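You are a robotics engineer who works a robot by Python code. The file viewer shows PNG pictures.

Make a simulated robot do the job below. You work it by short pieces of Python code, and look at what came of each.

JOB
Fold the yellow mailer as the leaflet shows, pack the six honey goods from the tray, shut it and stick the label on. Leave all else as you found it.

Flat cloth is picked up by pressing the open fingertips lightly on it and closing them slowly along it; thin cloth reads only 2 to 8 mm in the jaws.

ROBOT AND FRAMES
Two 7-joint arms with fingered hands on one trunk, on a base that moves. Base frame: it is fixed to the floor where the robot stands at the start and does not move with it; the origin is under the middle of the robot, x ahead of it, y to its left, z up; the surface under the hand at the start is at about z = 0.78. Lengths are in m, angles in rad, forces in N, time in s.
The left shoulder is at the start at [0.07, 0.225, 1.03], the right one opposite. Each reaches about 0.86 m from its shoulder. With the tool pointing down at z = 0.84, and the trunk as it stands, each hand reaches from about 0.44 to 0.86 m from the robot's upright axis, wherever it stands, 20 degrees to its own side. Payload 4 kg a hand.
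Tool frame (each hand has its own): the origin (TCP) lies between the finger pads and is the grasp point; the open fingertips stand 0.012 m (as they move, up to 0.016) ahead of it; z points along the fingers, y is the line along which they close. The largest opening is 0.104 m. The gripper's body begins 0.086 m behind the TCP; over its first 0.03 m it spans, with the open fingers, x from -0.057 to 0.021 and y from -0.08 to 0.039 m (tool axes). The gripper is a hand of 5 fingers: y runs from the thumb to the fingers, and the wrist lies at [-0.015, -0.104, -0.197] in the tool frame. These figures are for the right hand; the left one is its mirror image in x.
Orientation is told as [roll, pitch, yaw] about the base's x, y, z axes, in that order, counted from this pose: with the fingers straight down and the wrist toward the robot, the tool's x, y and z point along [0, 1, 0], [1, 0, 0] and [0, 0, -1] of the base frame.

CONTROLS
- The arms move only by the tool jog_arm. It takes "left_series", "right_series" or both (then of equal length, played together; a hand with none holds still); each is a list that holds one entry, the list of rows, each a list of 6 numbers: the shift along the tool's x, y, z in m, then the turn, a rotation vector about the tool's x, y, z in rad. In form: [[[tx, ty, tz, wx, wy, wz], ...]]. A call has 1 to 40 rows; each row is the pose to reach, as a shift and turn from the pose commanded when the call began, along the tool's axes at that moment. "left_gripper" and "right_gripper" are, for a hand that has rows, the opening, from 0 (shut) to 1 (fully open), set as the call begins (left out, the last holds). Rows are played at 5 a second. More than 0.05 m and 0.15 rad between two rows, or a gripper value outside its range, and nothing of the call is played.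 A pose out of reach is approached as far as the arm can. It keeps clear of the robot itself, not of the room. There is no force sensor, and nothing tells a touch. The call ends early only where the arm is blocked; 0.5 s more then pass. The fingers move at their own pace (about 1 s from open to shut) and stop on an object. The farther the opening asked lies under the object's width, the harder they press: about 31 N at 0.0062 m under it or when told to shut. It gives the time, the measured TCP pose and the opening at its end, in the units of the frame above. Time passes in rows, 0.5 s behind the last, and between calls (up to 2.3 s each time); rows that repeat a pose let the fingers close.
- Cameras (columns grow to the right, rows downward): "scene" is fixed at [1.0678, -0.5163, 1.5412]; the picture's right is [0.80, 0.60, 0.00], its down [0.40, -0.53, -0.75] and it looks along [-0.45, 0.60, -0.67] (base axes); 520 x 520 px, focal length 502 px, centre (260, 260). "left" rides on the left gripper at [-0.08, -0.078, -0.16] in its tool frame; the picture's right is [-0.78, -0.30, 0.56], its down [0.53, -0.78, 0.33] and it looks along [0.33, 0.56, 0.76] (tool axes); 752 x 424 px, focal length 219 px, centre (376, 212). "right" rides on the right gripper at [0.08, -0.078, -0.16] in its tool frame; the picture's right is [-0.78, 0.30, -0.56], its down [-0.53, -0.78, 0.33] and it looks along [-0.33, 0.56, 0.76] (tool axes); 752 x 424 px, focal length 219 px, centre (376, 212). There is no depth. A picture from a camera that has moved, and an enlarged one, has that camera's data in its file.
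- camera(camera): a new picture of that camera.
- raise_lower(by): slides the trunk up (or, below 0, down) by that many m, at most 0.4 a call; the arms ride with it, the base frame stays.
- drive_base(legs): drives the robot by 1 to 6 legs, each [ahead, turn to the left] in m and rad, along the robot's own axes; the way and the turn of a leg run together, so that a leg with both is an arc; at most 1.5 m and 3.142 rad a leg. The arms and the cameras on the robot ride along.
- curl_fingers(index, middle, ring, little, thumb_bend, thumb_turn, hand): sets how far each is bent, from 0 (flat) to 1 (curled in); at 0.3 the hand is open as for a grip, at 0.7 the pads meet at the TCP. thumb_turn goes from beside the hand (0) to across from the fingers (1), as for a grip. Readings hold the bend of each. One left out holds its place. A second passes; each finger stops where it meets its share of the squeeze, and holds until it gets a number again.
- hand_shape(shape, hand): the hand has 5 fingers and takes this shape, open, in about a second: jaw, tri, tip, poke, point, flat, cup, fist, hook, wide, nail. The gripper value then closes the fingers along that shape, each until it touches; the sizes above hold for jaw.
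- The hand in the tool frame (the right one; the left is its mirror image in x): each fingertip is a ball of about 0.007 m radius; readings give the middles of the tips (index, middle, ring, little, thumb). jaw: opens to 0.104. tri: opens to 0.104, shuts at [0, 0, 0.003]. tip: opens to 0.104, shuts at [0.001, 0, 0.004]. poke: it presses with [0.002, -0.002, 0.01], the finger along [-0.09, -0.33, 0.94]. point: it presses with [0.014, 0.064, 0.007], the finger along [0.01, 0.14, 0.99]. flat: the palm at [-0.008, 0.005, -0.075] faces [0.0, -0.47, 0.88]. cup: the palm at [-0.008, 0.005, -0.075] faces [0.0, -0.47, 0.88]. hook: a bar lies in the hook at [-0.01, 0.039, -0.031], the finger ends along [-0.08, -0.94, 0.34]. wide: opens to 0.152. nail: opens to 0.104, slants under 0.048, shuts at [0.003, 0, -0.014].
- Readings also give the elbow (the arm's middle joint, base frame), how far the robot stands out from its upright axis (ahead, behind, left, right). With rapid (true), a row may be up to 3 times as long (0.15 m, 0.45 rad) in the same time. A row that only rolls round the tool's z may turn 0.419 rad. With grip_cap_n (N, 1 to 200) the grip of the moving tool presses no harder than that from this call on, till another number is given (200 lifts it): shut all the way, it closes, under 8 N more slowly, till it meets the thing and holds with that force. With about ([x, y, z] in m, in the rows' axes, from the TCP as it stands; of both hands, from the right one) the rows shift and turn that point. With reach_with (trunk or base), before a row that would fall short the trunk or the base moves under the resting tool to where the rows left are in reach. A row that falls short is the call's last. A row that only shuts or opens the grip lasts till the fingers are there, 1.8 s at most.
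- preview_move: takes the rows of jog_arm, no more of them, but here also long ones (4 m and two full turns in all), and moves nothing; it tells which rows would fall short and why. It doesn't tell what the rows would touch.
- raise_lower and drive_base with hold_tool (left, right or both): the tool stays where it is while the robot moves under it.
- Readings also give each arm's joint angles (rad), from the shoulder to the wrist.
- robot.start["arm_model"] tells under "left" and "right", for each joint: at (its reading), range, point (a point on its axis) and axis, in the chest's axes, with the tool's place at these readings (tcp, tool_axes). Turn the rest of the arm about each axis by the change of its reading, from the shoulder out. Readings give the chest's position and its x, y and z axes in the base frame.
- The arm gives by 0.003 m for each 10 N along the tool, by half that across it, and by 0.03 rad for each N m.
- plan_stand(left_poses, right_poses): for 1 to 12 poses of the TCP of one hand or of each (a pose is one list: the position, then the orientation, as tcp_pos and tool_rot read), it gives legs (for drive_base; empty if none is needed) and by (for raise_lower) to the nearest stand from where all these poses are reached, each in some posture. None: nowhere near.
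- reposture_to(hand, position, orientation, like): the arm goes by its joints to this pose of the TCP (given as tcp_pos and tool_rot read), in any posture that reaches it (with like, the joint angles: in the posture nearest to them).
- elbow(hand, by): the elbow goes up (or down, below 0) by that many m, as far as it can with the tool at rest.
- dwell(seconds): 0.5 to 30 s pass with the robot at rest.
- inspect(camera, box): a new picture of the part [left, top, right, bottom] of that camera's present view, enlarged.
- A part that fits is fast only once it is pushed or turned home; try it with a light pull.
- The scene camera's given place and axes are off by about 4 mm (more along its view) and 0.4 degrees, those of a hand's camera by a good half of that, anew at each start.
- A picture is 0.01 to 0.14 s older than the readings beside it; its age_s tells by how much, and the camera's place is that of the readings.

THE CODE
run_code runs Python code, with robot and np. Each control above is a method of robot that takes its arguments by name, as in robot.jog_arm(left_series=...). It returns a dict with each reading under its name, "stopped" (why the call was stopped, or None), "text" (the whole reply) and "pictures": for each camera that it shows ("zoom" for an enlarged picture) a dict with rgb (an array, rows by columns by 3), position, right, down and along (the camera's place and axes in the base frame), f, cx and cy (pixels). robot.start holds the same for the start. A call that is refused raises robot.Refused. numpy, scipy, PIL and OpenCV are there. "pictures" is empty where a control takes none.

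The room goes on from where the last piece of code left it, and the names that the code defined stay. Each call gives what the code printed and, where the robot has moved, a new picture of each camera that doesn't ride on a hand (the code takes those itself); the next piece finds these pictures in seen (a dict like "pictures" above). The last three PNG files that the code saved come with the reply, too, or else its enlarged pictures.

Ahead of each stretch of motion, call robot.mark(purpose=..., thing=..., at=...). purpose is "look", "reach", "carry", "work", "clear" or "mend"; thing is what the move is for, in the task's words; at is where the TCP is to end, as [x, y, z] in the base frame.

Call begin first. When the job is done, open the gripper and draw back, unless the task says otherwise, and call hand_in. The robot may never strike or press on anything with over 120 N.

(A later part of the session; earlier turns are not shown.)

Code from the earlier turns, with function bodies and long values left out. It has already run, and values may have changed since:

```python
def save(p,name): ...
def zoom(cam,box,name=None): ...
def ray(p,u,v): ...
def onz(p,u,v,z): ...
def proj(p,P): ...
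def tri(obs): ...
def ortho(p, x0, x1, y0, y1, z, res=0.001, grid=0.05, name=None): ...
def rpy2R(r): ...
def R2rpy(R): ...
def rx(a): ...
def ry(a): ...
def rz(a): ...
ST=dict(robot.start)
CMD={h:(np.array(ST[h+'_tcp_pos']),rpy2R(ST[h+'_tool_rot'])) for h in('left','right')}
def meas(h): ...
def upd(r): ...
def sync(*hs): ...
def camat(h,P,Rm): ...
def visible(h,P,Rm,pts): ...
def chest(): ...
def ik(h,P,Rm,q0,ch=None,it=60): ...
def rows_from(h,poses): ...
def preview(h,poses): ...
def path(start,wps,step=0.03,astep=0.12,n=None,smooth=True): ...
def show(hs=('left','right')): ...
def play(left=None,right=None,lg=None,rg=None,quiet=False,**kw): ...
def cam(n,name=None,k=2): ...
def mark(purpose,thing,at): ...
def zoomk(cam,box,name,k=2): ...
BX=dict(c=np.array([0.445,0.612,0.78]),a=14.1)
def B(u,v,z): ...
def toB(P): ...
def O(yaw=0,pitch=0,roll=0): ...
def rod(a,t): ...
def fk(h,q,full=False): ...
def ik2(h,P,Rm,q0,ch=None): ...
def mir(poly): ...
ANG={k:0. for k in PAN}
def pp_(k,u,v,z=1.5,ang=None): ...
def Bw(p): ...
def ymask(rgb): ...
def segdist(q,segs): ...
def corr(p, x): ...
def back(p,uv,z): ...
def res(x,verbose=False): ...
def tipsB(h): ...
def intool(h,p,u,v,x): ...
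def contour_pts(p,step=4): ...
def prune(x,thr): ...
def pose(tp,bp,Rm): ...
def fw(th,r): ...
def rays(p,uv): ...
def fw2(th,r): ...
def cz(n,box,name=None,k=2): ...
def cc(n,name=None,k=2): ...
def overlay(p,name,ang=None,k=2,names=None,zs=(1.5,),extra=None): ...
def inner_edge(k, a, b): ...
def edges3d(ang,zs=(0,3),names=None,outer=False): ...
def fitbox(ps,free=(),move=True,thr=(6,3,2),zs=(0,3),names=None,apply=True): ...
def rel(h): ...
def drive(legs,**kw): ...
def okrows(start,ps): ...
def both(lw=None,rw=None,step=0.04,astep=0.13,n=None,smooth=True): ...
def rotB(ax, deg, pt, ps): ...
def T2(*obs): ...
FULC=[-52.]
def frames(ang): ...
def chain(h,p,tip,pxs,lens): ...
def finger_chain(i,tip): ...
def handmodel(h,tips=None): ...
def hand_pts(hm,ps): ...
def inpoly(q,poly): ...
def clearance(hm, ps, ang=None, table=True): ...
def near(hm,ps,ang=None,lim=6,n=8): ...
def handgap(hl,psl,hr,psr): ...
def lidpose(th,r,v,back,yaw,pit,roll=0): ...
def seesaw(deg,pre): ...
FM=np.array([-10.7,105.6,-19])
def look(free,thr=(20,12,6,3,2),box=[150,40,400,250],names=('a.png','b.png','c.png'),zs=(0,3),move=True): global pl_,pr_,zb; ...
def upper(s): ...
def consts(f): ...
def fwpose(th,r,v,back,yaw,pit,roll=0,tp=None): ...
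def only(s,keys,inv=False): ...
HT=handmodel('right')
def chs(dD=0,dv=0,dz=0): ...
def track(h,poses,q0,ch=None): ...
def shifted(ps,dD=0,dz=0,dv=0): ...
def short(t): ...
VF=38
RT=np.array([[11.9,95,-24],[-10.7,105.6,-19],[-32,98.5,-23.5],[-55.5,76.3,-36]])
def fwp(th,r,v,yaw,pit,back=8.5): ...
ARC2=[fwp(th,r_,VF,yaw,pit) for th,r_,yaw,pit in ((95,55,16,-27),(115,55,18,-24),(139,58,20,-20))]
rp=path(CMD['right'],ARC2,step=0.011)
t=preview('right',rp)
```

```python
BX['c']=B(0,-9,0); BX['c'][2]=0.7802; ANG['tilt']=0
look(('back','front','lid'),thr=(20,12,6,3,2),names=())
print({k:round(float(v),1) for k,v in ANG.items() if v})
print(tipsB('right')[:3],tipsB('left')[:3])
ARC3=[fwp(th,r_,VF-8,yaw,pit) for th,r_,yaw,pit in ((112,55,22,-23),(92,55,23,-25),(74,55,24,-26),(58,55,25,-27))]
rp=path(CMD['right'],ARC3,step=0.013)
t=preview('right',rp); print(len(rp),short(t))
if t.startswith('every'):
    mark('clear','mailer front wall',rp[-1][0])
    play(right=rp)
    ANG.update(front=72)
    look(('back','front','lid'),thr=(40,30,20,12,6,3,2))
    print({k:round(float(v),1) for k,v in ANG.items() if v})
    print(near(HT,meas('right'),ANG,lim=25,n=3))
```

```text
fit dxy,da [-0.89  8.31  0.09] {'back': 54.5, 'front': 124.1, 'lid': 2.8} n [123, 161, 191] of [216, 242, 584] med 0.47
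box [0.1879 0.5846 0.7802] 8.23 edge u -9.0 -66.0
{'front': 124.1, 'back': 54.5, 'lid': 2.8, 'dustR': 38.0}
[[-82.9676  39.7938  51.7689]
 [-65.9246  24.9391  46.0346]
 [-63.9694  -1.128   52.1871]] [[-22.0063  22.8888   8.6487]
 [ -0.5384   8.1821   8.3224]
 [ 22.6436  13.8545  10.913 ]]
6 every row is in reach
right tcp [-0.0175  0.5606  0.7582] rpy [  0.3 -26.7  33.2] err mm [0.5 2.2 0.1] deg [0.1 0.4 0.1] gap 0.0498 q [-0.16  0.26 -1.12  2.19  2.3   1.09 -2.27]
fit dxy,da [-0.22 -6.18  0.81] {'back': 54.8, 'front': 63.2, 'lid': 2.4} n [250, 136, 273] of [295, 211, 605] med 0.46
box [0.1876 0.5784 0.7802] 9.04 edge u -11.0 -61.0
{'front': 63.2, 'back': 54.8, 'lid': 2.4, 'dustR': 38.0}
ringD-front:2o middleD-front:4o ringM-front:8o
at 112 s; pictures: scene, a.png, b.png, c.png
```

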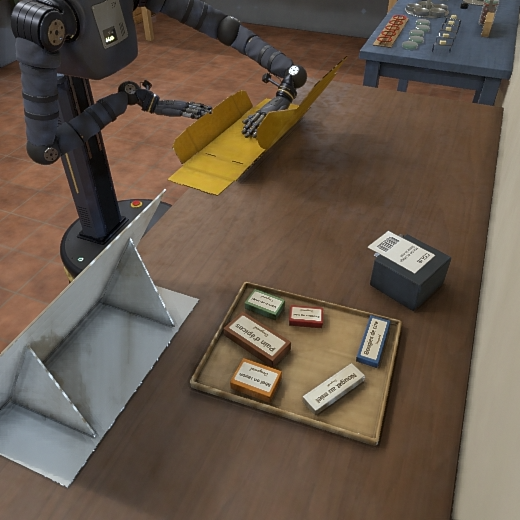

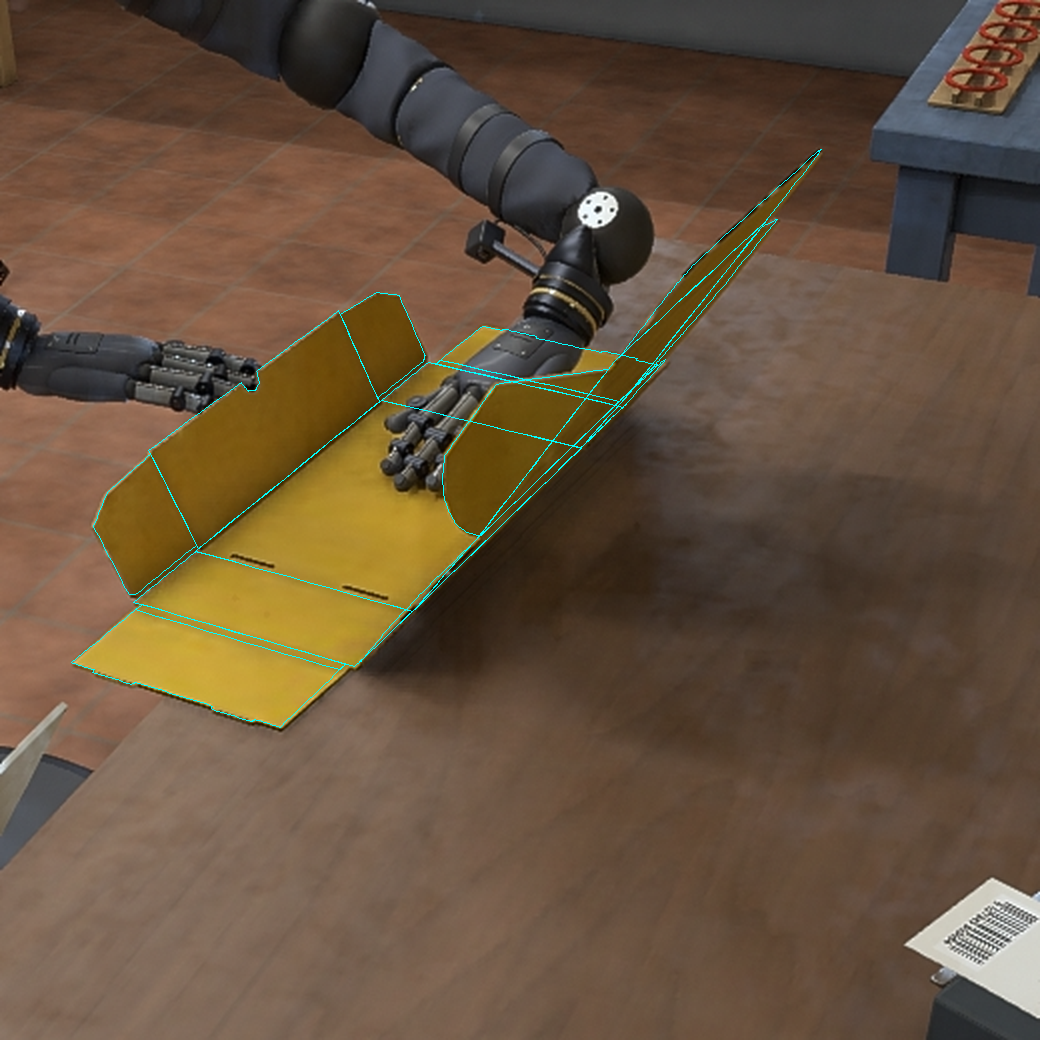

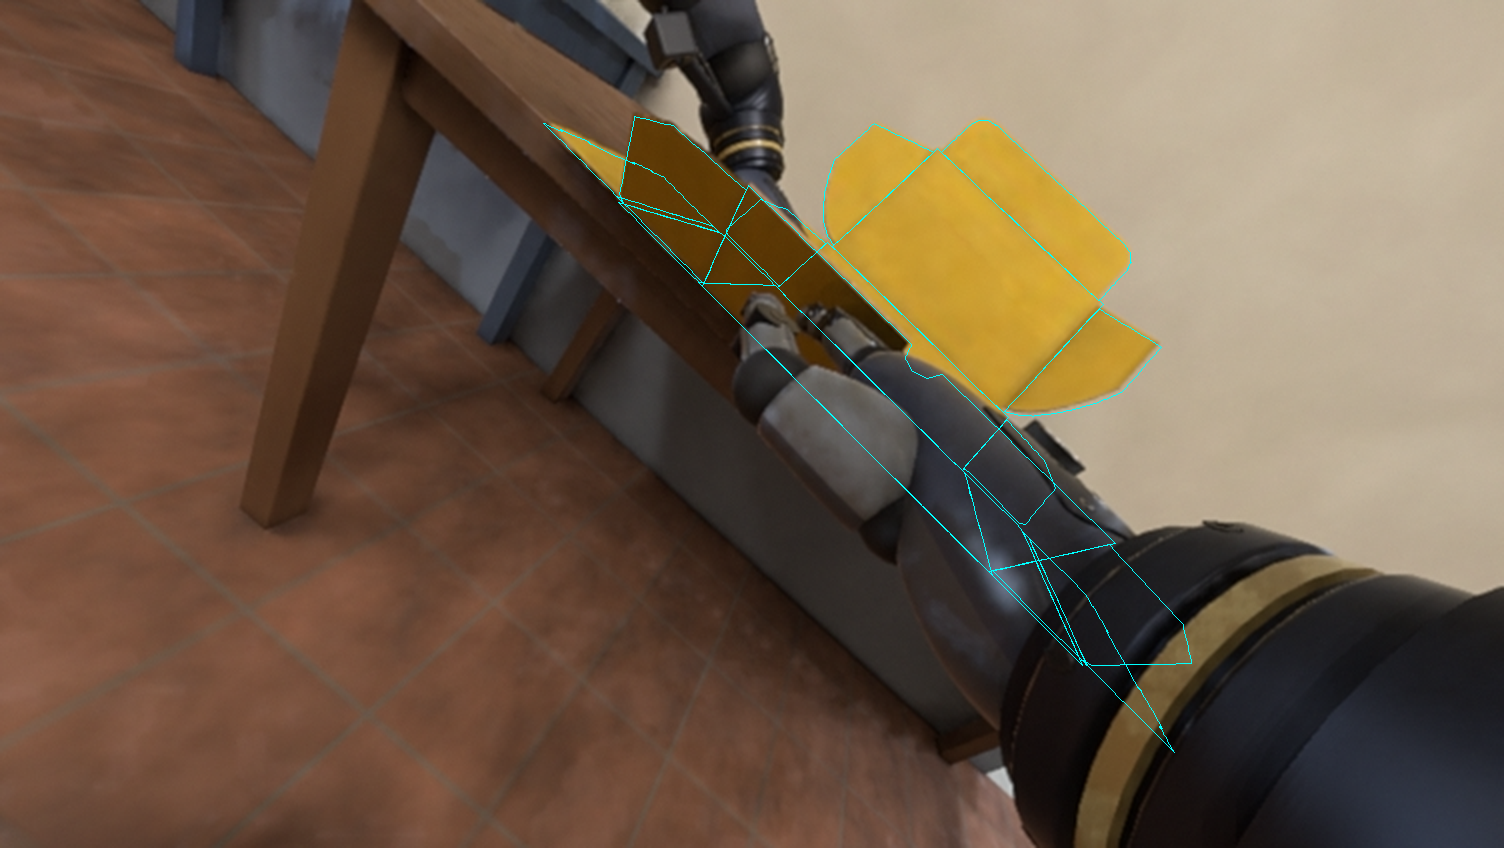

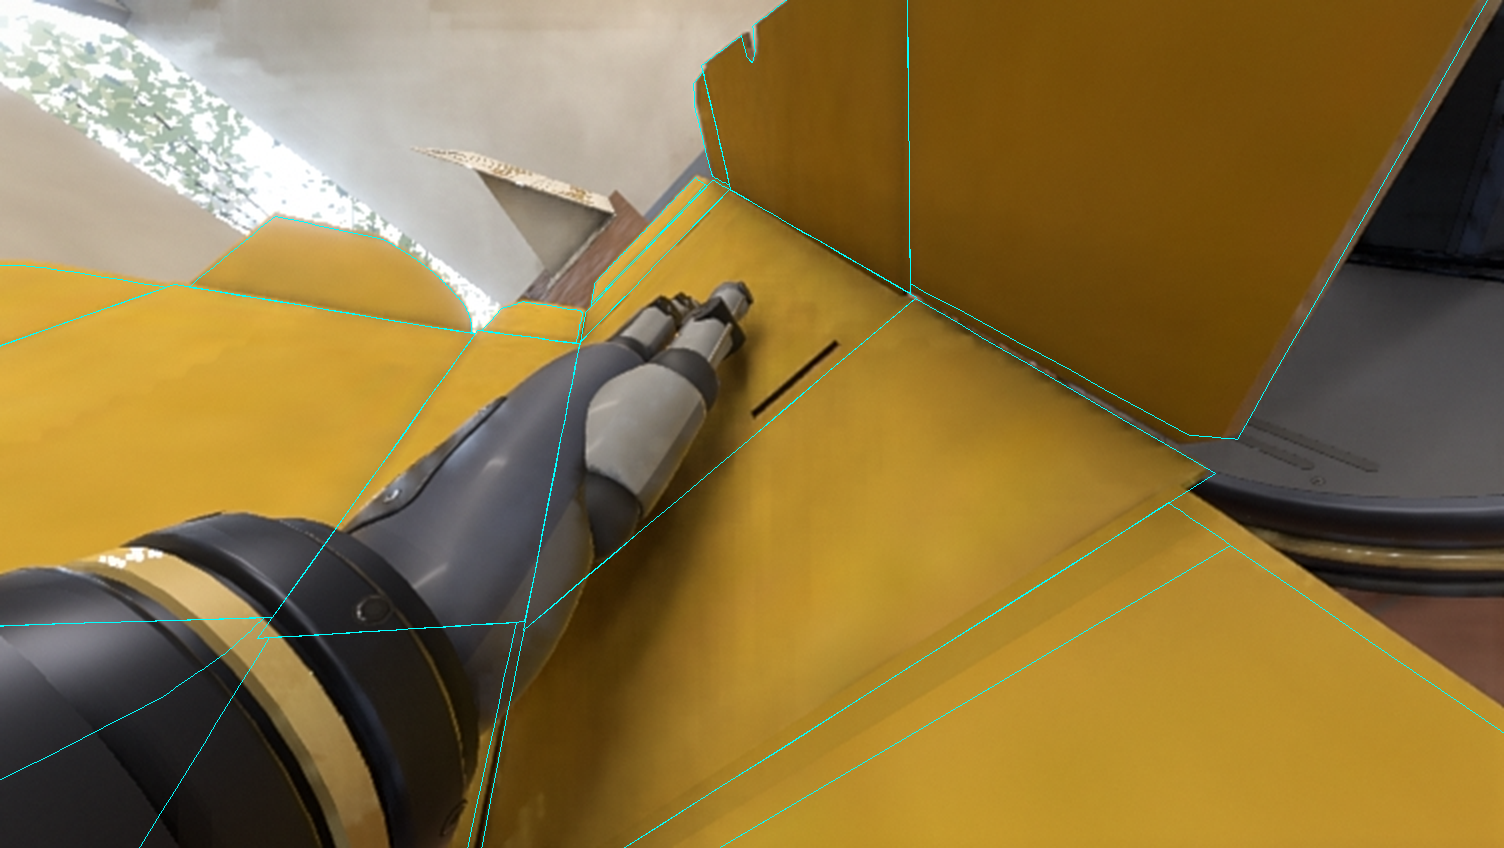

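```python
import time
FULC[0]=-33.; ANG['tilt']=0
def pn(panel,ang):
    a=pp_(panel,0,0,0,ang); b=pp_(panel,0,0,-1,ang); return np.array(b)-np.array(a)   # outer normal
def touch(panel,fu,fv,ang,Rm,tips,gap=7.):
    n=pn(panel,ang); c=np.array(pp_(panel,fu,fv,-gap,ang))
    Rb=rz(BX['a']).T@Rm
    d=(tips@Rb.T)@n; i=int(np.argmin(d))
    return pose(tips[i],c,Rm),i
t0=time.time(); c=clearance(HT,CMD['right'],ANG); print(time.time()-t0, list(c.items())[:2])
print(rz(30))
def worst(hm,ps,ang,ignore):
    c=clearance(hm,ps,ang); w=(1e9,None)
    for k,v in c.items():
        if ignore(k): continue
        g=v[0] if isinstance(v,tuple) else v
        if g<w[0]: w=(g,k)
    return w
```

```text
0.010764837265014648 [(('indexP', 'base'), (np.float64(99.91587856790217), np.float64(63.792694504726086))), (('indexM', 'base'), (np.float64(77.16180704900036), np.float64(53.70471561096485)))]
[[ 0.866 -0.5    0.   ]
 [ 0.5    0.866  0.   ]
 [ 0.     0.     1.   ]]
at 112 s; pictures: none, as the robot has not moved
```

```python
from scipy.spatial.transform import Rotation as Rot
SH={'right':None,'left':None}
def shoulder(h,ch=None):
    cp,cR=ch or chest(); return cp+cR@fk(h,np.zeros(7),True)[2][1]
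def wristd(h,ps,ch=None):
    w=ps[0]+ps[1]@np.array([-0.015 if h=='right' else 0.015,-0.104,-0.197]); return np.linalg.norm(w-shoulder(h,ch))*1000
def earplan(h,hm,tips,ear,es,yaws,pits,rolls,a=60,hh=30,ang0=None,other=None,want=7,pref=None):
    su=-1 if ear[3]=='F' else 1; sv=-1 if ear[4]=='R' else 1
    layers=[]
    for e in es:
        an=dict(ang0 or ANG); an[ear]=e; L=[]
        for y in yaws:
            for p in pits:
                for ro in rolls:
                    Rm=O(y,p,ro)
                    ps,i=touch(ear,su*(87.8+hh),sv*(130.8+a),an,Rm,tips)
                    wd=wristd(h,ps)
                    if wd<275 or wd>610: continue
                    g,k=worst(hm,ps,an,lambda k:k[1]==ear and k[0][-1]=='D' and k[0][:5]!='thumb')
                    g2,_=worst(hm,ps,an,lambda k:k[1]!=ear)
                    cost=max(0,want-g)**2*0.5+max(0,-1-g2)**2*2+abs(ro)*0.03
                    if cost<60: L.append((cost,(y,p,ro),ps,i,round(g),k))
        L.sort(key=lambda x:x[0]); layers.append(L[:120])
    if any(len(L)==0 for L in layers): print([len(L) for L in layers]); return None
    cum=np.array([x[0] for x in layers[0]])
    if pref is not None: cum=cum+np.array([np.sum((np.array(x[1])-pref)**2) for x in layers[0]])/300
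    back=[]
    for L0,L1 in zip(layers,layers[1:]):
        A0=np.array([x[1] for x in L0]); A1=np.array([x[1] for x in L1])
        D=((A1[:,None]-A0[None])**2).sum(-1)/100+cum[None]
        back.append(D.argmin(1)); cum=D.min(1)+np.array([x[0] for x in L1])
    j=int(cum.argmin()); idx=[j]
    for b in back[::-1]: j=int(b[j]); idx.append(j)
    idx=idx[::-1]; out=[L[j] for L,j in zip(layers,idx)]
    for e,x in zip(es,out):
        print(e,x[1],'tip',x[3],np.round(toB(x[2][0]+x[2][1]@tips[x[3]]/1000)),'gap',x[4],x[5],'wd',round(wristd(h,x[2])),(handgap(*other,hm,x[2]) if other else ''))
    return out
HT=handmodel('right'); HL=handmodel('left')
t0=time.time()
EF=earplan('right',HT,RT,'earFR',(0,30,60,90,120,148),range(40,131,10),range(-25,31,10),(-15,0,15),a=62,hh=30,other=(HL,meas('left')),pref=np.array([55,-20,0]))
print(time.time()-t0)
```

```text
0 (40, -25, -15) tip 2 [-109. -193.   24.] gap 6 ('ringM', 'earFR') wd 280 (199, 'middleD', 'middleD')
30 (50, -25, 0) tip 1 [ -80. -189.   39.] gap 8 ('middleM', 'earFR') wd 320 (203, 'middleD', 'middleD')
60 (60, -25, 0) tip 1 [ -57. -169.   51.] gap 11 ('middleM', 'earFR') wd 353 (180, 'middleD', 'middleD')
90 (70, -25, 0) tip 1 [ -46. -139.   56.] gap 13 ('middleM', 'earFR') wd 386 (150, 'middleD', 'middleD')
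120 (80, -25, 0) tip 0 [ -50. -107.   54.] gap 11 ('indexM', 'earFR') wd 434 (109, 'middleD', 'middleD')
148 (90, -15, 0) tip 0 [-66. -83.  46.] gap 8 ('thumbD', 'earFR') wd 437 (85, 'middleD', 'middleD')
29.60196614265442
at 112 s; pictures: none, as the robot has not moved
```

```python
def earposes(ear,sch,tips,a=62,hh=26,ang0=None):
    su=-1 if ear[3]=='F' else 1; sv=-1 if ear[4]=='R' else 1; out=[]
    for s in sch:
        an=dict(ang0 or ANG); an[ear]=s[0]
        out.append(touch(ear,su*(87.8+hh),sv*(130.8+a),an,O(*s[1:]),tips)[0])
    return out
sch=((-14,46,-27),(5,48,-27),(30,53,-26),(60,61,-25),(90,71,-24),(118,81,-21),(142,91,-15))
EP=earposes('earFR',sch,RT)
TR=[pose(FM,[-150,10,40],O(24,-31)),pose(FM,[-150,-90,35],O(33,-35)),pose(FM,[-148,-175,28],O(43,-32)),EP[0]]
tp=path(CMD['right'],TR,step=0.04); ep=path(EP[0],EP[1:],step=0.02,astep=0.1)
print(len(tp),len(ep),preview('right',tp+ep))
for p in tp: print(round(wristd('right',p)),near(HT,p,ANG,lim=15,n=3))
for s,p in zip(sch,EP):
    an=dict(ANG); an['earFR']=max(s[0],0); print(s,round(wristd('right',p)),near(HT,p,an,lim=10,n=4))
o=track('right',tp+ep,ST['right_joint angles']); print(np.round([np.r_[x[0],x[1]*1000] for x in o],2))
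```

```text
8 13 every row is in reach
right fingertips at the last pose, as now bent (base frame): [[0.143, 0.484, 0.826], [0.164, 0.499, 0.823], [0.187, 0.493, 0.825], [0.213, 0.473, 0.832], [0.121, 0.425, 0.839]]
325 
311 
302 
298 
295 
299 
305 
303 littleD-earFR:15o
(-14, 46, -27) 303 
(5, 48, -27) 313 ringD-earFR:1o ringM-earFR:3o middleD-earFR:7o
(30, 53, -26) 337 middleD-earFR:-1o ringD-earFR:2o middleM-earFR:8o
(60, 61, -25) 360 middleD-earFR:-1o indexD-earFR:9o
(90, 71, -24) 391 middleD-earFR:-1o indexD-earFR:3o
(118, 81, -21) 433 indexD-earFR:-0o middleD-earFR:3o
(142, 91, -15) 447 indexD-earFR:-0o middleD-earFR:8o
[[-0.13  0.42 -1.26  2.21  2.12  1.11 -2.02  0.07]
 [-0.11  0.59 -1.28  2.26  2.11  1.04 -1.91  0.08]
 [-0.08  0.76 -1.28  2.29  2.08  0.96 -1.77  0.08]
 [-0.08  0.92 -1.26  2.3   2.    0.86 -1.6   0.08]
 [-0.07  1.1  -1.25  2.31  1.93  0.76 -1.42  0.08]
 [-0.08  1.27 -1.22  2.3   1.78  0.67 -1.17  0.08]
 [-0.06  1.35 -1.2   2.28  1.71  0.58 -1.04  0.07]
 [ 0.22  1.25 -1.37  2.28  2.12  0.51 -1.4   0.1 ]
 [ 0.16  1.32 -1.28  2.27  2.02  0.44 -1.28  0.1 ]
 [ 0.12  1.37 -1.21  2.25  1.92  0.38 -1.14  0.09]
 [ 0.11  1.4  -1.14  2.23  1.82  0.3  -1.01  0.08]
 [ 0.08  1.42 -1.04  2.19  1.65  0.21 -0.79  0.07]
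 [ 0.04  1.41 -0.91  2.15  1.2   0.1  -0.32  0.04]
 [ 0.26  1.39 -1.04  2.11 -0.1   0.09  1.01  0.02]
 [ 0.52  1.36 -1.23  2.06 -0.55  0.18  1.48  0.03]
 [ 0.64  1.31 -1.27  1.99 -0.75  0.3   1.68  0.03]
 [ 0.72  1.23 -1.29  1.92 -0.85  0.41  1.77  0.02]
 [ 0.8   1.15 -1.3   1.84 -0.92  0.52  1.83  0.02]
 [ 0.85  1.09 -1.3   1.78 -0.97  0.61  1.86  0.02]
 [ 0.9   1.03 -1.31  1.75 -1.05  0.7   1.92  0.02]
 [ 0.94  0.98 -1.32  1.72 -1.1   0.8   1.94  0.02]]
at 112 s; pictures: scene
```

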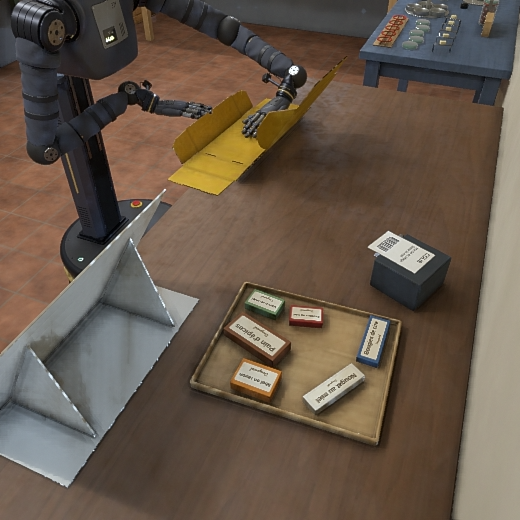

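```python
Lh=(CMD['left'][0]+np.array([0,0,-0.004]),CMD['left'][1])
mark('reach','mailer front right ear',tp[-1][0])
play(left=[Lh],right=tp,quiet=True)
ANG['earFR']=0
look(('front',),thr=(12,6,3,2),names=()); print('front free',ANG['front'])
show(); print(tipsB('right')[:3])
```

```text
fit dxy,da [ 0.08 -1.71  0.06] {'front': 63.3} n [262, 71, 261] of [302, 98, 573] med 0.49
box [0.1877 0.5767 0.7802] 9.1 edge u -11.0 -61.0
front free 63.2901330519001
left tcp [0.174  0.6852 0.736 ] rpy [  0.7 -18.  -90.8] err mm [-0.4 -2.7  9.2] deg [-2.  -0.6  0.4] gap 0.096 q [ 0.97  0.55 -1.2   1.    2.12 -1.31 -1.7 ]
right tcp [0.0233 0.3619 0.7275] rpy [  0.4 -27.   54.9] err mm [-0.2 -0.5 -0.2] deg [0.2 0.3 0.1] gap 0.0498 q [-0.13  1.2  -0.97  2.28  2.24  0.39 -1.58]
[[-152.8693 -124.4732   13.932 ]
 [-128.1375 -131.6482   10.703 ]
 [-118.8194 -154.2736   13.0849]]
at 114 s; pictures: scene, 286_zoom.png
```

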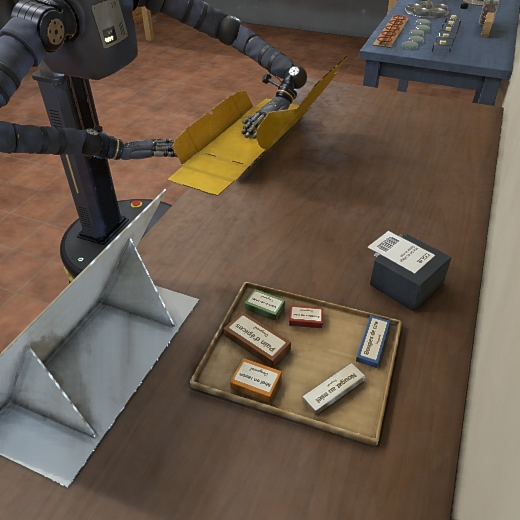

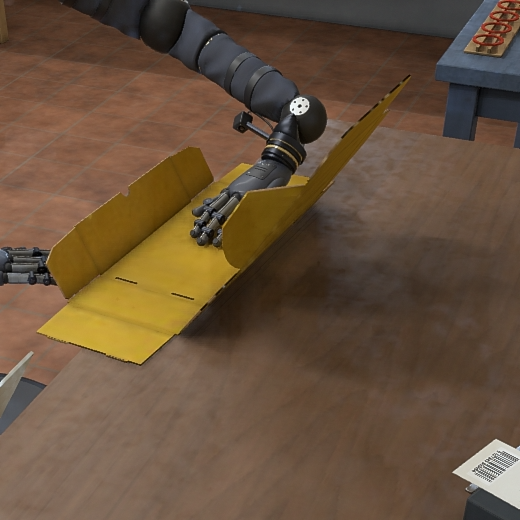

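```python
EP=earposes('earFR',sch,RT)
ep=path(CMD['right'],EP[1:],step=0.02,astep=0.1)
mark('work','mailer front right ear',ep[-1][0])
play(right=ep)
ANG['earFR']=138
look(('front','earFR'),thr=(30,20,12,6,3,2),box=[150,70,330,220])
print({k:round(float(v),1) for k,v in ANG.items() if v}); print(tipsB('right')[:3])
```

```text
right tcp [0.1705 0.3995 0.7758] rpy [  0.4 -15.1  99.9] err mm [ 0.9  0.4 -1.5] deg [ 0.1  0.4 -0.1] gap 0.0501 q [ 1.64  0.88 -2.29  1.71 -0.26  0.52  1.37]
fit dxy,da [-0.3   0.14 -0.23] {'front': 58.7, 'earFR': 141.4} n [335, 210, 253] of [449, 387, 576] med 0.58
box [0.1874 0.5768 0.7802] 8.87 edge u -10.0 -62.0
{'front': 58.7, 'back': 54.8, 'lid': 2.4, 'earFR': 141.4, 'dustR': 38.0}
[[-55.9911 -86.5677  45.2938]
 [-35.1222 -75.3647  42.3731]
 [-12.7214 -85.0793  43.7281]]
at 118 s; pictures: scene, a.png, b.png, c.png
```

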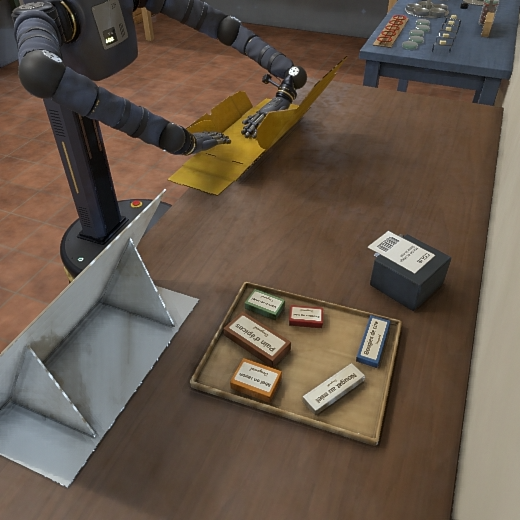

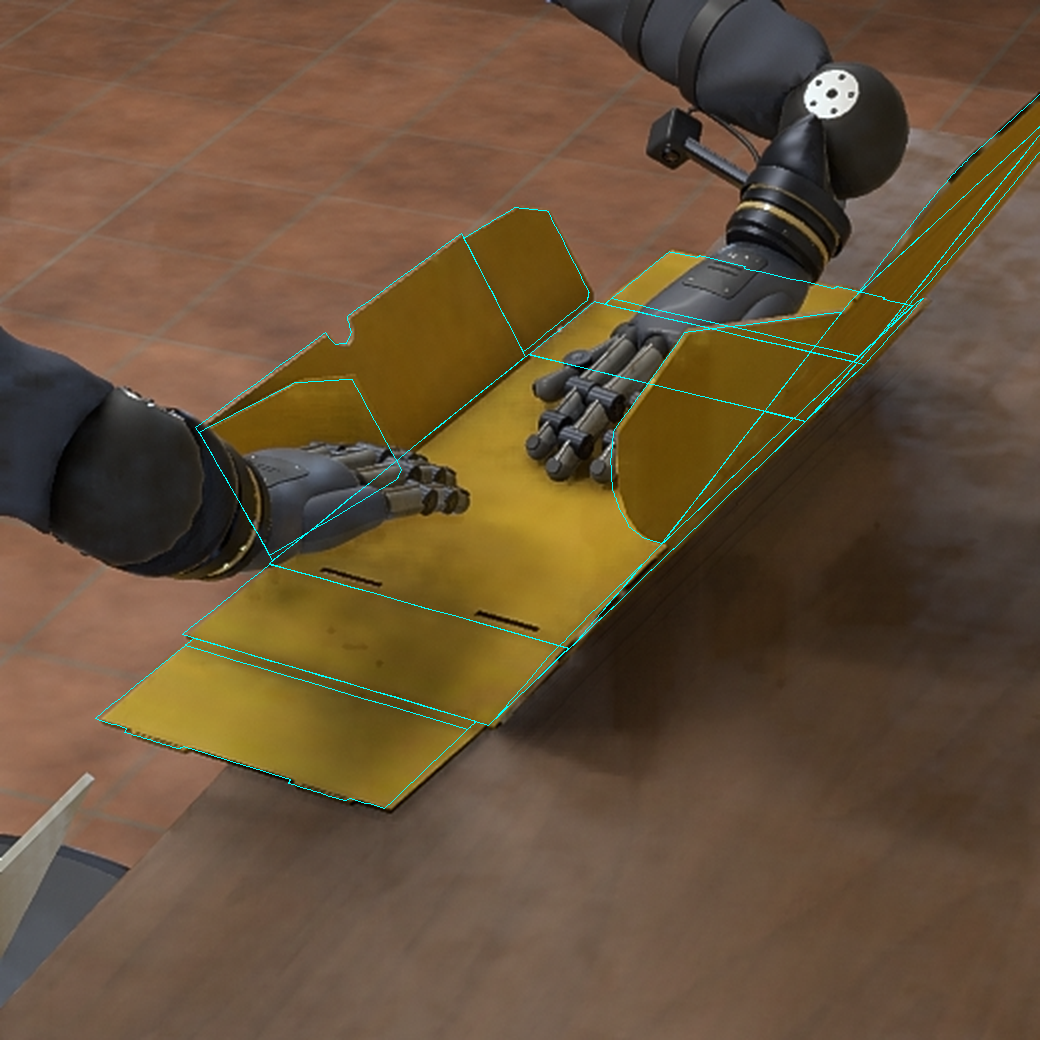

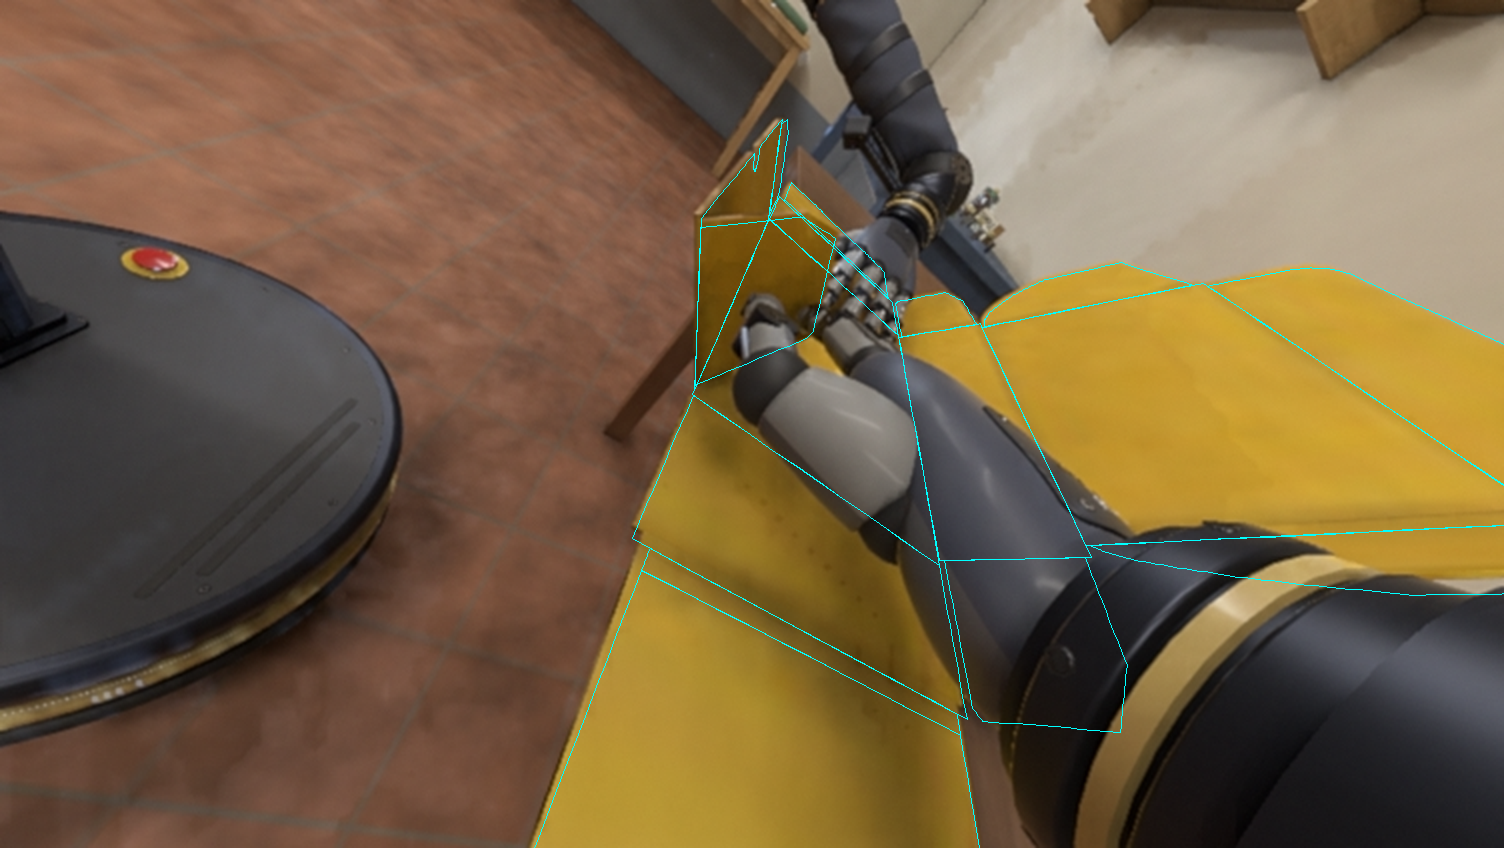

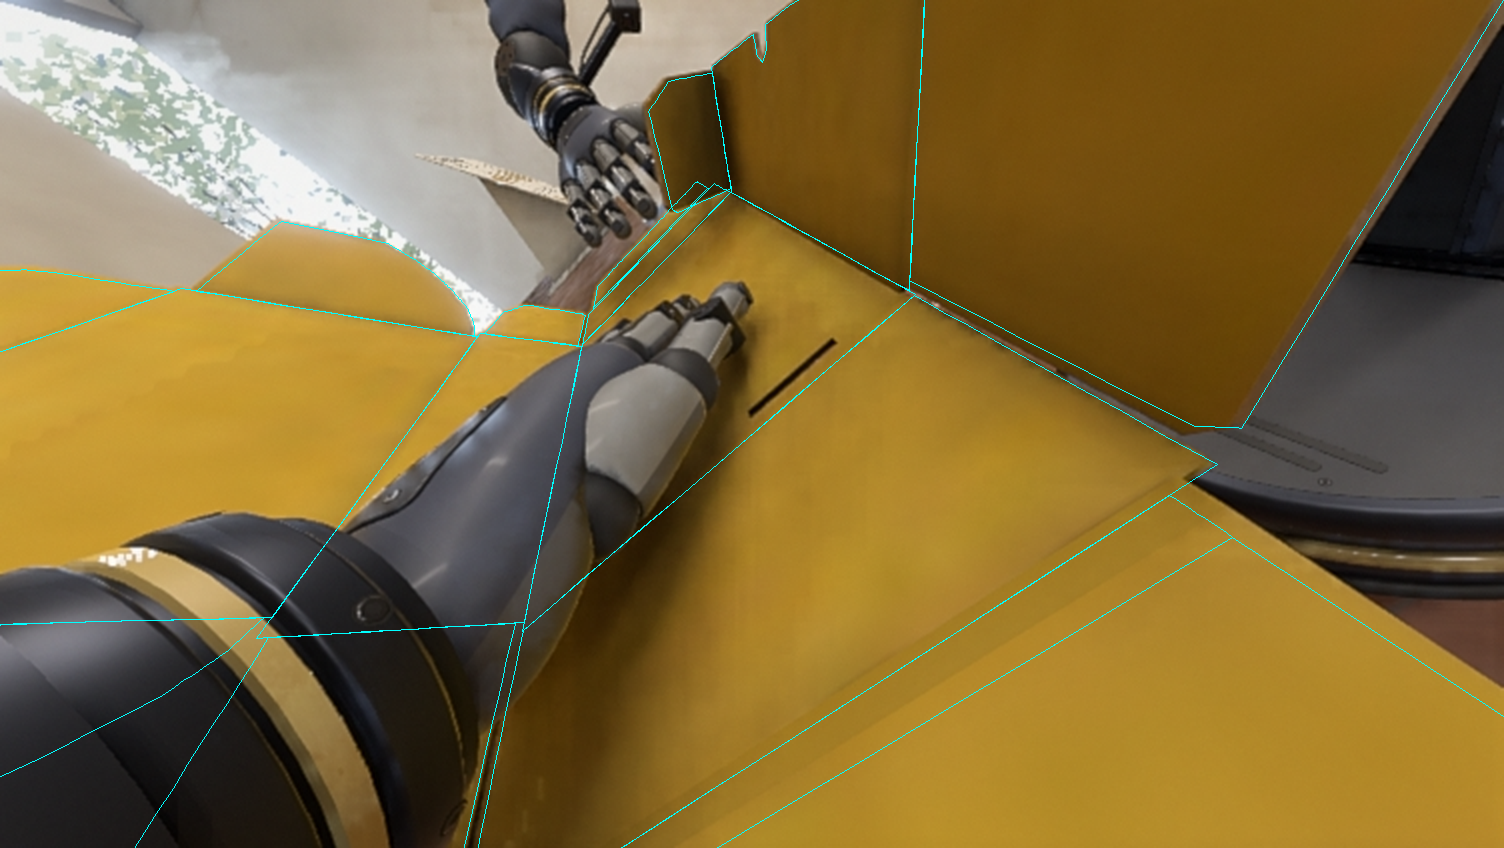

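```python
A0=dict(ANG); A0['earFR']=70; A0['front']=59
t0=time.time()
EB=earplan('right',HT,RT,'earBR',(0,30,60,90,115,135),range(50,121,10),range(-35,16,10),(-15,0,15),a=62,hh=36,ang0=A0,other=(HL,meas('left')))
print(time.time()-t0)
```

```text
[0, 8, 89, 120, 120, 120]
21.663461208343506
at 118 s; pictures: none, as the robot has not moved
```

```python
for e in (0,30):
  an=dict(A0); an['earBR']=e
  for y in (90,100,110,120,130):
    for p,ro in ((-30,0),(-20,0),(-30,30),(-20,30),(-30,-30),(-20,-30)):
        ps,i=touch('earBR',87.8+45,-(130.8+66),an,O(y,p,ro),RT)
        print(e,y,p,ro,i,round(wristd('right',ps)),near(HT,ps,an,lim=5,n=4))
```

```text
0 90 -30 0 0 658 indexM-earBR:-8o indexD-earBR:-8o
0 90 -20 0 0 638 indexM-earBR:-9i indexD-earBR:-9i
0 90 -30 30 0 740 wrist-table:-9i littleD-table:-3i thenar-table:-2i palm-table:-1i
0 90 -20 30 0 723 littleD-table:-2i indexM-earBR:-1o indexD-earBR:-1o
0 90 -30 -30 0 582 indexD-earBR:-8o indexM-earBR:-5i camera-table:-3i middleM-earBR:2o
0 90 -20 -30 0 560 indexD-earBR:-8o indexM-earBR:-4i middleM-earBR:1o middleD-earBR:1o
0 100 -30 0 0 695 indexM-earBR:-6o indexD-earBR:-6o
0 100 -20 0 0 675 indexM-earBR:-8o indexD-earBR:-8o
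0 100 -30 30 0 772 wrist-table:-9i littleD-table:-3i thenar-table:-2i palm-table:-1i
0 100 -20 30 0 754 littleD-table:-2i indexD-earBR:-1o indexM-earBR:0o
0 100 -30 -30 0 623 indexD-earBR:-7o indexM-earBR:-7i camera-table:-5i middleM-earBR:3o
0 100 -20 -30 0 600 indexD-earBR:-8o indexM-earBR:-5i middleM-earBR:2o middleD-earBR:2o
0 110 -30 0 0 730 indexM-earBR:-4o indexD-earBR:-4o
0 110 -20 0 0 709 indexM-earBR:-6o indexD-earBR:-6o
0 110 -30 30 0 800 wrist-table:-9i littleD-table:-3i thenar-table:-2i indexD-earBR:-1o
0 110 -20 30 0 782 littleD-table:-2i indexD-earBR:-1o indexM-earBR:1o
0 110 -30 -30 0 662 indexM-earBR:-9i indexD-earBR:-9i camera-table:-5i middleM-earBR:3o
0 110 -20 -30 0 639 indexM-earBR:-7i indexD-earBR:-7i middleM-earBR:1o middleD-earBR:1o
0 120 -30 0 0 761 indexM-earBR:-3o indexD-earBR:-3o
0 120 -20 0 0 739 indexM-earBR:-5o indexD-earBR:-5o
0 120 -30 30 0 824 wrist-table:-9i littleD-table:-3i thenar-table:-2i indexD-earBR:-1o
0 120 -20 30 0 806 littleD-table:-2i indexD-earBR:-1o indexM-earBR:2o
0 120 -30 -30 0 699 indexM-earBR:-8o indexD-earBR:-8o camera-table:-5i middleM-earBR:3o
0 120 -20 -30 0 676 indexM-earBR:-9i indexD-earBR:-9i middleM-earBR:1o middleD-earBR:1o
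0 130 -30 0 0 789 indexD-earBR:-2o indexM-earBR:-1o
0 130 -20 0 0 767 indexM-earBR:-4o indexD-earBR:-4o
0 130 -30 30 0 844 wrist-table:-9i littleD-table:-3i thenar-table:-2i indexD-earBR:-1o
0 130 -20 30 0 826 littleD-table:-2i indexD-earBR:-1o indexM-earBR:3o
0 130 -30 -30 0 734 indexM-earBR:-6o indexD-earBR:-6o camera-table:-5i middleM-earBR:2o
0 130 -20 -30 0 711 indexM-earBR:-8o indexD-earBR:-8o middleM-earBR:-0o middleD-earBR:-0o
30 90 -30 0 0 624 indexD-earBR:-1o indexM-earBR:-0o
30 90 -20 0 0 605 indexM-earBR:-3o indexD-earBR:-3o
30 90 -30 30 0 706 indexD-earBR:-1o
30 90 -20 30 0 689 indexD-earBR:-1o indexM-earBR:4o
30 90 -30 -30 0 549 indexM-earBR:-6o indexD-earBR:-6o
30 90 -20 -30 0 527 indexM-earBR:-8o indexD-earBR:-8o middleM-earBR:4o middleD-earBR:4o
30 100 -30 0 0 661 indexD-earBR:-1o indexM-earBR:1o
30 100 -20 0 0 641 indexD-earBR:-2o indexM-earBR:-1o
30 100 -30 30 0 738 indexD-earBR:-1o middleD-earBR:4o
30 100 -20 30 0 721 indexD-earBR:-1o indexM-earBR:4o
30 100 -30 -30 0 589 indexM-earBR:-3o indexD-earBR:-3o middleD-earBR:4o
30 100 -20 -30 0 567 indexM-earBR:-6o indexD-earBR:-6o middleD-earBR:2o middleM-earBR:3o
30 110 -30 0 0 696 indexD-earBR:-2o middleD-earBR:2o indexM-earBR:2o
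30 110 -20 0 0 676 indexD-earBR:-2o indexM-earBR:-0o middleD-earBR:3o
30 110 -30 30 0 766 indexD-earBR:-1o middleD-earBR:-0o
30 110 -20 30 0 749 indexD-earBR:-1o middleD-earBR:2o indexM-earBR:5o
30 110 -30 -30 0 628 indexD-earBR:-2o indexM-earBR:-1o middleD-earBR:0o middleM-earBR:4o
30 110 -20 -30 0 606 indexM-earBR:-4o indexD-earBR:-4o middleD-earBR:-0o middleM-earBR:1o
30 120 -30 0 1 719 middleD-earBR:-1o indexD-earBR:4o
30 120 -20 0 1 697 middleD-earBR:-1o indexD-earBR:3o middleM-earBR:4o
30 120 -30 30 1 784 middleD-earBR:-1o
30 120 -20 30 1 765 middleD-earBR:-1o indexD-earBR:3o
30 120 -30 -30 1 660 middleD-earBR:-1o indexD-earBR:1o camera-table:3i middleM-earBR:4o
30 120 -20 -30 1 637 middleD-earBR:-1o indexD-earBR:2o middleM-earBR:2o
30 130 -30 0 1 750 middleD-earBR:-1o
30 130 -20 0 1 727 middleD-earBR:-1o middleM-earBR:5o
30 130 -30 30 1 807 middleD-earBR:-1o
30 130 -20 30 1 787 middleD-earBR:-1o indexD-earBR:5o
30 130 -30 -30 1 697 middleD-earBR:-1o camera-table:3i indexD-earBR:4o
30 130 -20 -30 1 674 middleD-earBR:-1o middleM-earBR:4o
at 118 s; pictures: none, as the robot has not moved
```

```python
print(toB(chest()[0]),toB(shoulder('right')),toB(shoulder('left')),ST['stands out'])
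for dD,dz in ((-70,0),(-70,-50)):
  ch=chs(dD,0,dz); print(dD,dz)
  for e,y,p,gap in ((-10,80,-25,13),(0,80,-25,13),(30,80,-24,10),(60,78,-22,7),(90,72,-20,7),(115,62,-16,7),(135,52,-12,7)):
    an=dict(A0); an['earBR']=e
    ps,i=touch('earBR',87.8+40,-(130.8+64),an,O(y,p,0),RT,gap=gap)
    an['earBR']=max(e,0)
    print(e,y,p,i,round(wristd('right',ps,ch)),np.round(toB(ps[0]+ps[1]@RT[i]/1000)),near(HT,ps,an,lim=10,n=5))
```

```text
[-521.5756  -69.4489  348.4   ] [-430.0751 -286.7628  348.4156] [-473.8957  161.0771  348.5784] [0.641, 0.27, 0.456, 0.551]
-70 0
-10 80 -25 0 564 [ 132. -191.   19.] indexM-earBR:1o indexP-earBR:5o indexD-earBR:6o thenar-table:8i
0 80 -25 0 555 [ 123. -195.   26.] indexM-earBR:-7o indexD-earBR:-5o indexP-earBR:8i
30 80 -24 0 517 [  93. -192.   47.] indexM-earBR:-0o indexD-earBR:-0o
60 78 -22 0 471 [  69. -170.   64.] indexD-earBR:-1o indexM-earBR:4o middleD-earBR:4o
90 72 -20 1 403 [  59. -139.   71.] middleD-earBR:-1o indexD-earBR:4o
115 62 -16 1 353 [  61. -111.   70.] middleD-earBR:-1o indexD-earBR:9o
135 52 -12 1 323 [ 69. -92.  64.] middleD-earBR:-0o ringD-earBR:10o
-70 -50
-10 80 -25 0 543 [ 132. -191.   19.] indexM-earBR:1o indexP-earBR:5o indexD-earBR:6o thenar-table:8i
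0 80 -25 0 534 [ 123. -195.   26.] indexM-earBR:-7o indexD-earBR:-5o indexP-earBR:8i
30 80 -24 0 498 [  93. -192.   47.] indexM-earBR:-0o indexD-earBR:-0o
60 78 -22 0 453 [  69. -170.   64.] indexD-earBR:-1o indexM-earBR:4o middleD-earBR:4o
90 72 -20 1 383 [  59. -139.   71.] middleD-earBR:-1o indexD-earBR:4o
115 62 -16 1 333 [  61. -111.   70.] middleD-earBR:-1o indexD-earBR:9o
135 52 -12 1 302 [ 69. -92.  64.] middleD-earBR:-0o ringD-earBR:10o
at 118 s; pictures: none, as the robot has not moved
```

```python
m0={h:meas(h) for h in ('left','right')}; c0=dict(CMD)
mark('work','mailer front right ear',CMD['right'][0])
r=robot.drive_base(legs=[[0.07,0]],hold_tool='both'); upd(r)
print(r['stopped']); 
for h in m0: print(h,(meas(h)[0]-m0[h][0])*1000)
show()
print(tipsB('left'),tipsB('right')[:2]); print(toB(chest()[0])); print(np.array(ST['left_fingertips'])*1000)
```

```text
None
left [-0.7  0.9  1.7]
right [0.3 0.4 0.7]
left tcp [0.1736 0.6875 0.7359] rpy [  0.6 -18.2 -90.8] err mm [-0.8 -0.4  9.1] deg [-2.2 -0.6  0.4] gap 0.0 q [ 0.86  0.74 -1.2   1.38  2.1  -1.16 -1.58]
right tcp [0.1708 0.3999 0.7765] rpy [  0.4 -15.1  99.9] err mm [ 1.2  0.8 -0.8] deg [ 0.1  0.4 -0.1] gap 0.05 q [ 1.68  1.   -2.39  1.96 -0.34  0.37  1.37]
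[[-21.9101  30.7136   7.9205]
 [ -1.6709  15.8586   7.0372]
 [ 20.3942  23.0951   9.9172]
 [ 47.2229  41.9383  14.1686]
 [-44.4946  80.6184  17.2591]] [[-56.6402 -83.848   51.7223]
 [-34.7642 -75.0157  43.0731]]
[-453.4629  -62.9715  351.3   ]
[[-11.1  96.  -23.5]
 [ 11.3 106.4 -18.9]
 [ 31.9  97.  -24.8]
 [ 55.3  76.4 -35.8]
 [-41.5  55.8 -46.9]]
at 120 s; pictures: scene
```

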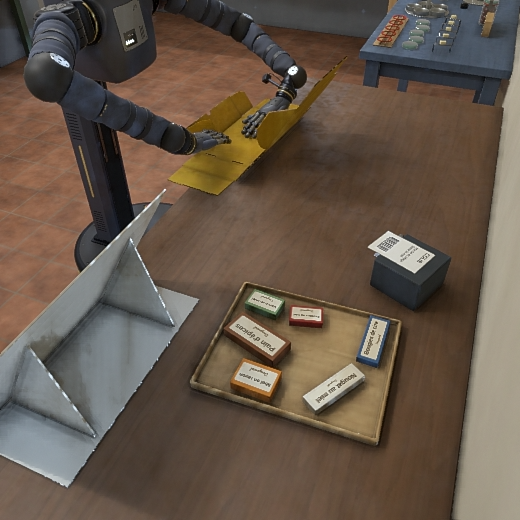

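```python
sync('right')
A0=dict(ANG)
REL=earposes('earFR',((120,84,-20),(95,78,-23),(70,74,-25),(55,73,-26)),RT,a=64,hh=28)
BS=[]
for e,y,p,gap,hh in ((-10,80,-25,13,42),(8,80,-25,12,40),(32,80,-24,9,36),(60,78,-22,7,32),(90,72,-20,7,28),(112,64,-17,7,26),(128,57,-14,7,24)):
    an=dict(A0); an['earBR']=e
    BS.append(touch('earBR',87.8+hh,-(130.8+64),an,O(y,p,0),RT,gap=gap)[0])
FIr=RT[0]
TR=[pose(FIr,[-20,-215,42],O(76,-26)),pose(FIr,[80,-243,32],O(79,-25)),pose(FIr,[132,-232,25],O(80,-25)),BS[0]]
p1=path(CMD['right'],REL,step=0.022); p2=path(p1[-1],TR,step=0.03)
print(len(p1),len(p2),short(preview('right',p1+p2+path(BS[0],BS[1:],step=0.02))))
an=dict(A0); an['earFR']=65
for p in p2: print(round(wristd('right',p)),near(HT,p,an,lim=12,n=3))
```

```text
6 10 every row is in reach
384 
411 
438 
464 
490 
517 
543 
572 
576 thenar-table:12i
567 indexM-earBR:1o indexP-earBR:5o indexD-earBR:6o
at 121 s; pictures: scene
```

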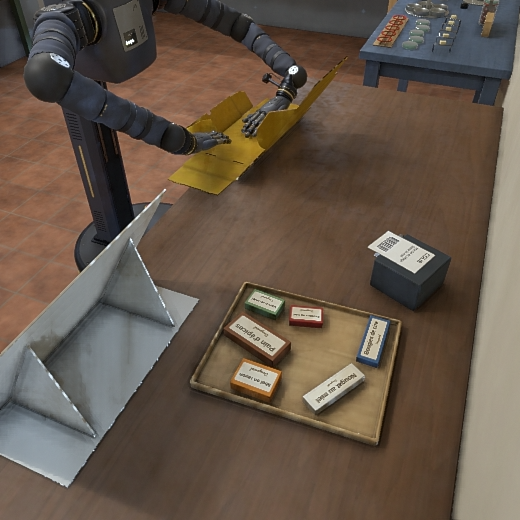

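```python
mark('clear','mailer front right ear',p1[-1][0])
play(right=p1,quiet=True)
mark('reach','mailer back right ear',p2[-1][0])
play(right=p2)
ANG['earFR']=68
look(('front','earFR','back','earBR'),thr=(30,20,12,6,3,2),box=[150,70,330,220])
print({k:round(float(v),1) for k,v in ANG.items() if v}); print(tipsB('right')[:3])
```

```text
right tcp [0.3583 0.332  0.7384] rpy [ -0.2 -25.   88.9] err mm [-0.2 -0.1 -1. ] deg [ 0.  -0.2 -0.1] gap 0.0497 q [ 1.27  0.89 -1.97  1.11 -0.04  0.91  1.1 ]
fit dxy,da [0.85 1.26 0.1 ] {'front': 56.8, 'earFR': 71.1, 'back': 54.8, 'earBR': 2.0} n [263, 219, 298] of [357, 354, 626] med 0.52
box [0.1883 0.5781 0.7802] 8.97 edge u -12.0 -62.0
{'front': 56.8, 'back': 54.8, 'lid': 2.4, 'earFR': 71.1, 'earBR': 2.0, 'dustR': 38.0}
[[ 130.5571 -192.4337   22.0802]
 [ 155.8532 -186.2313   21.0131]
 [ 175.2571 -199.2633   20.8744]]
at 126 s; pictures: scene, a.png, b.png, c.png
```

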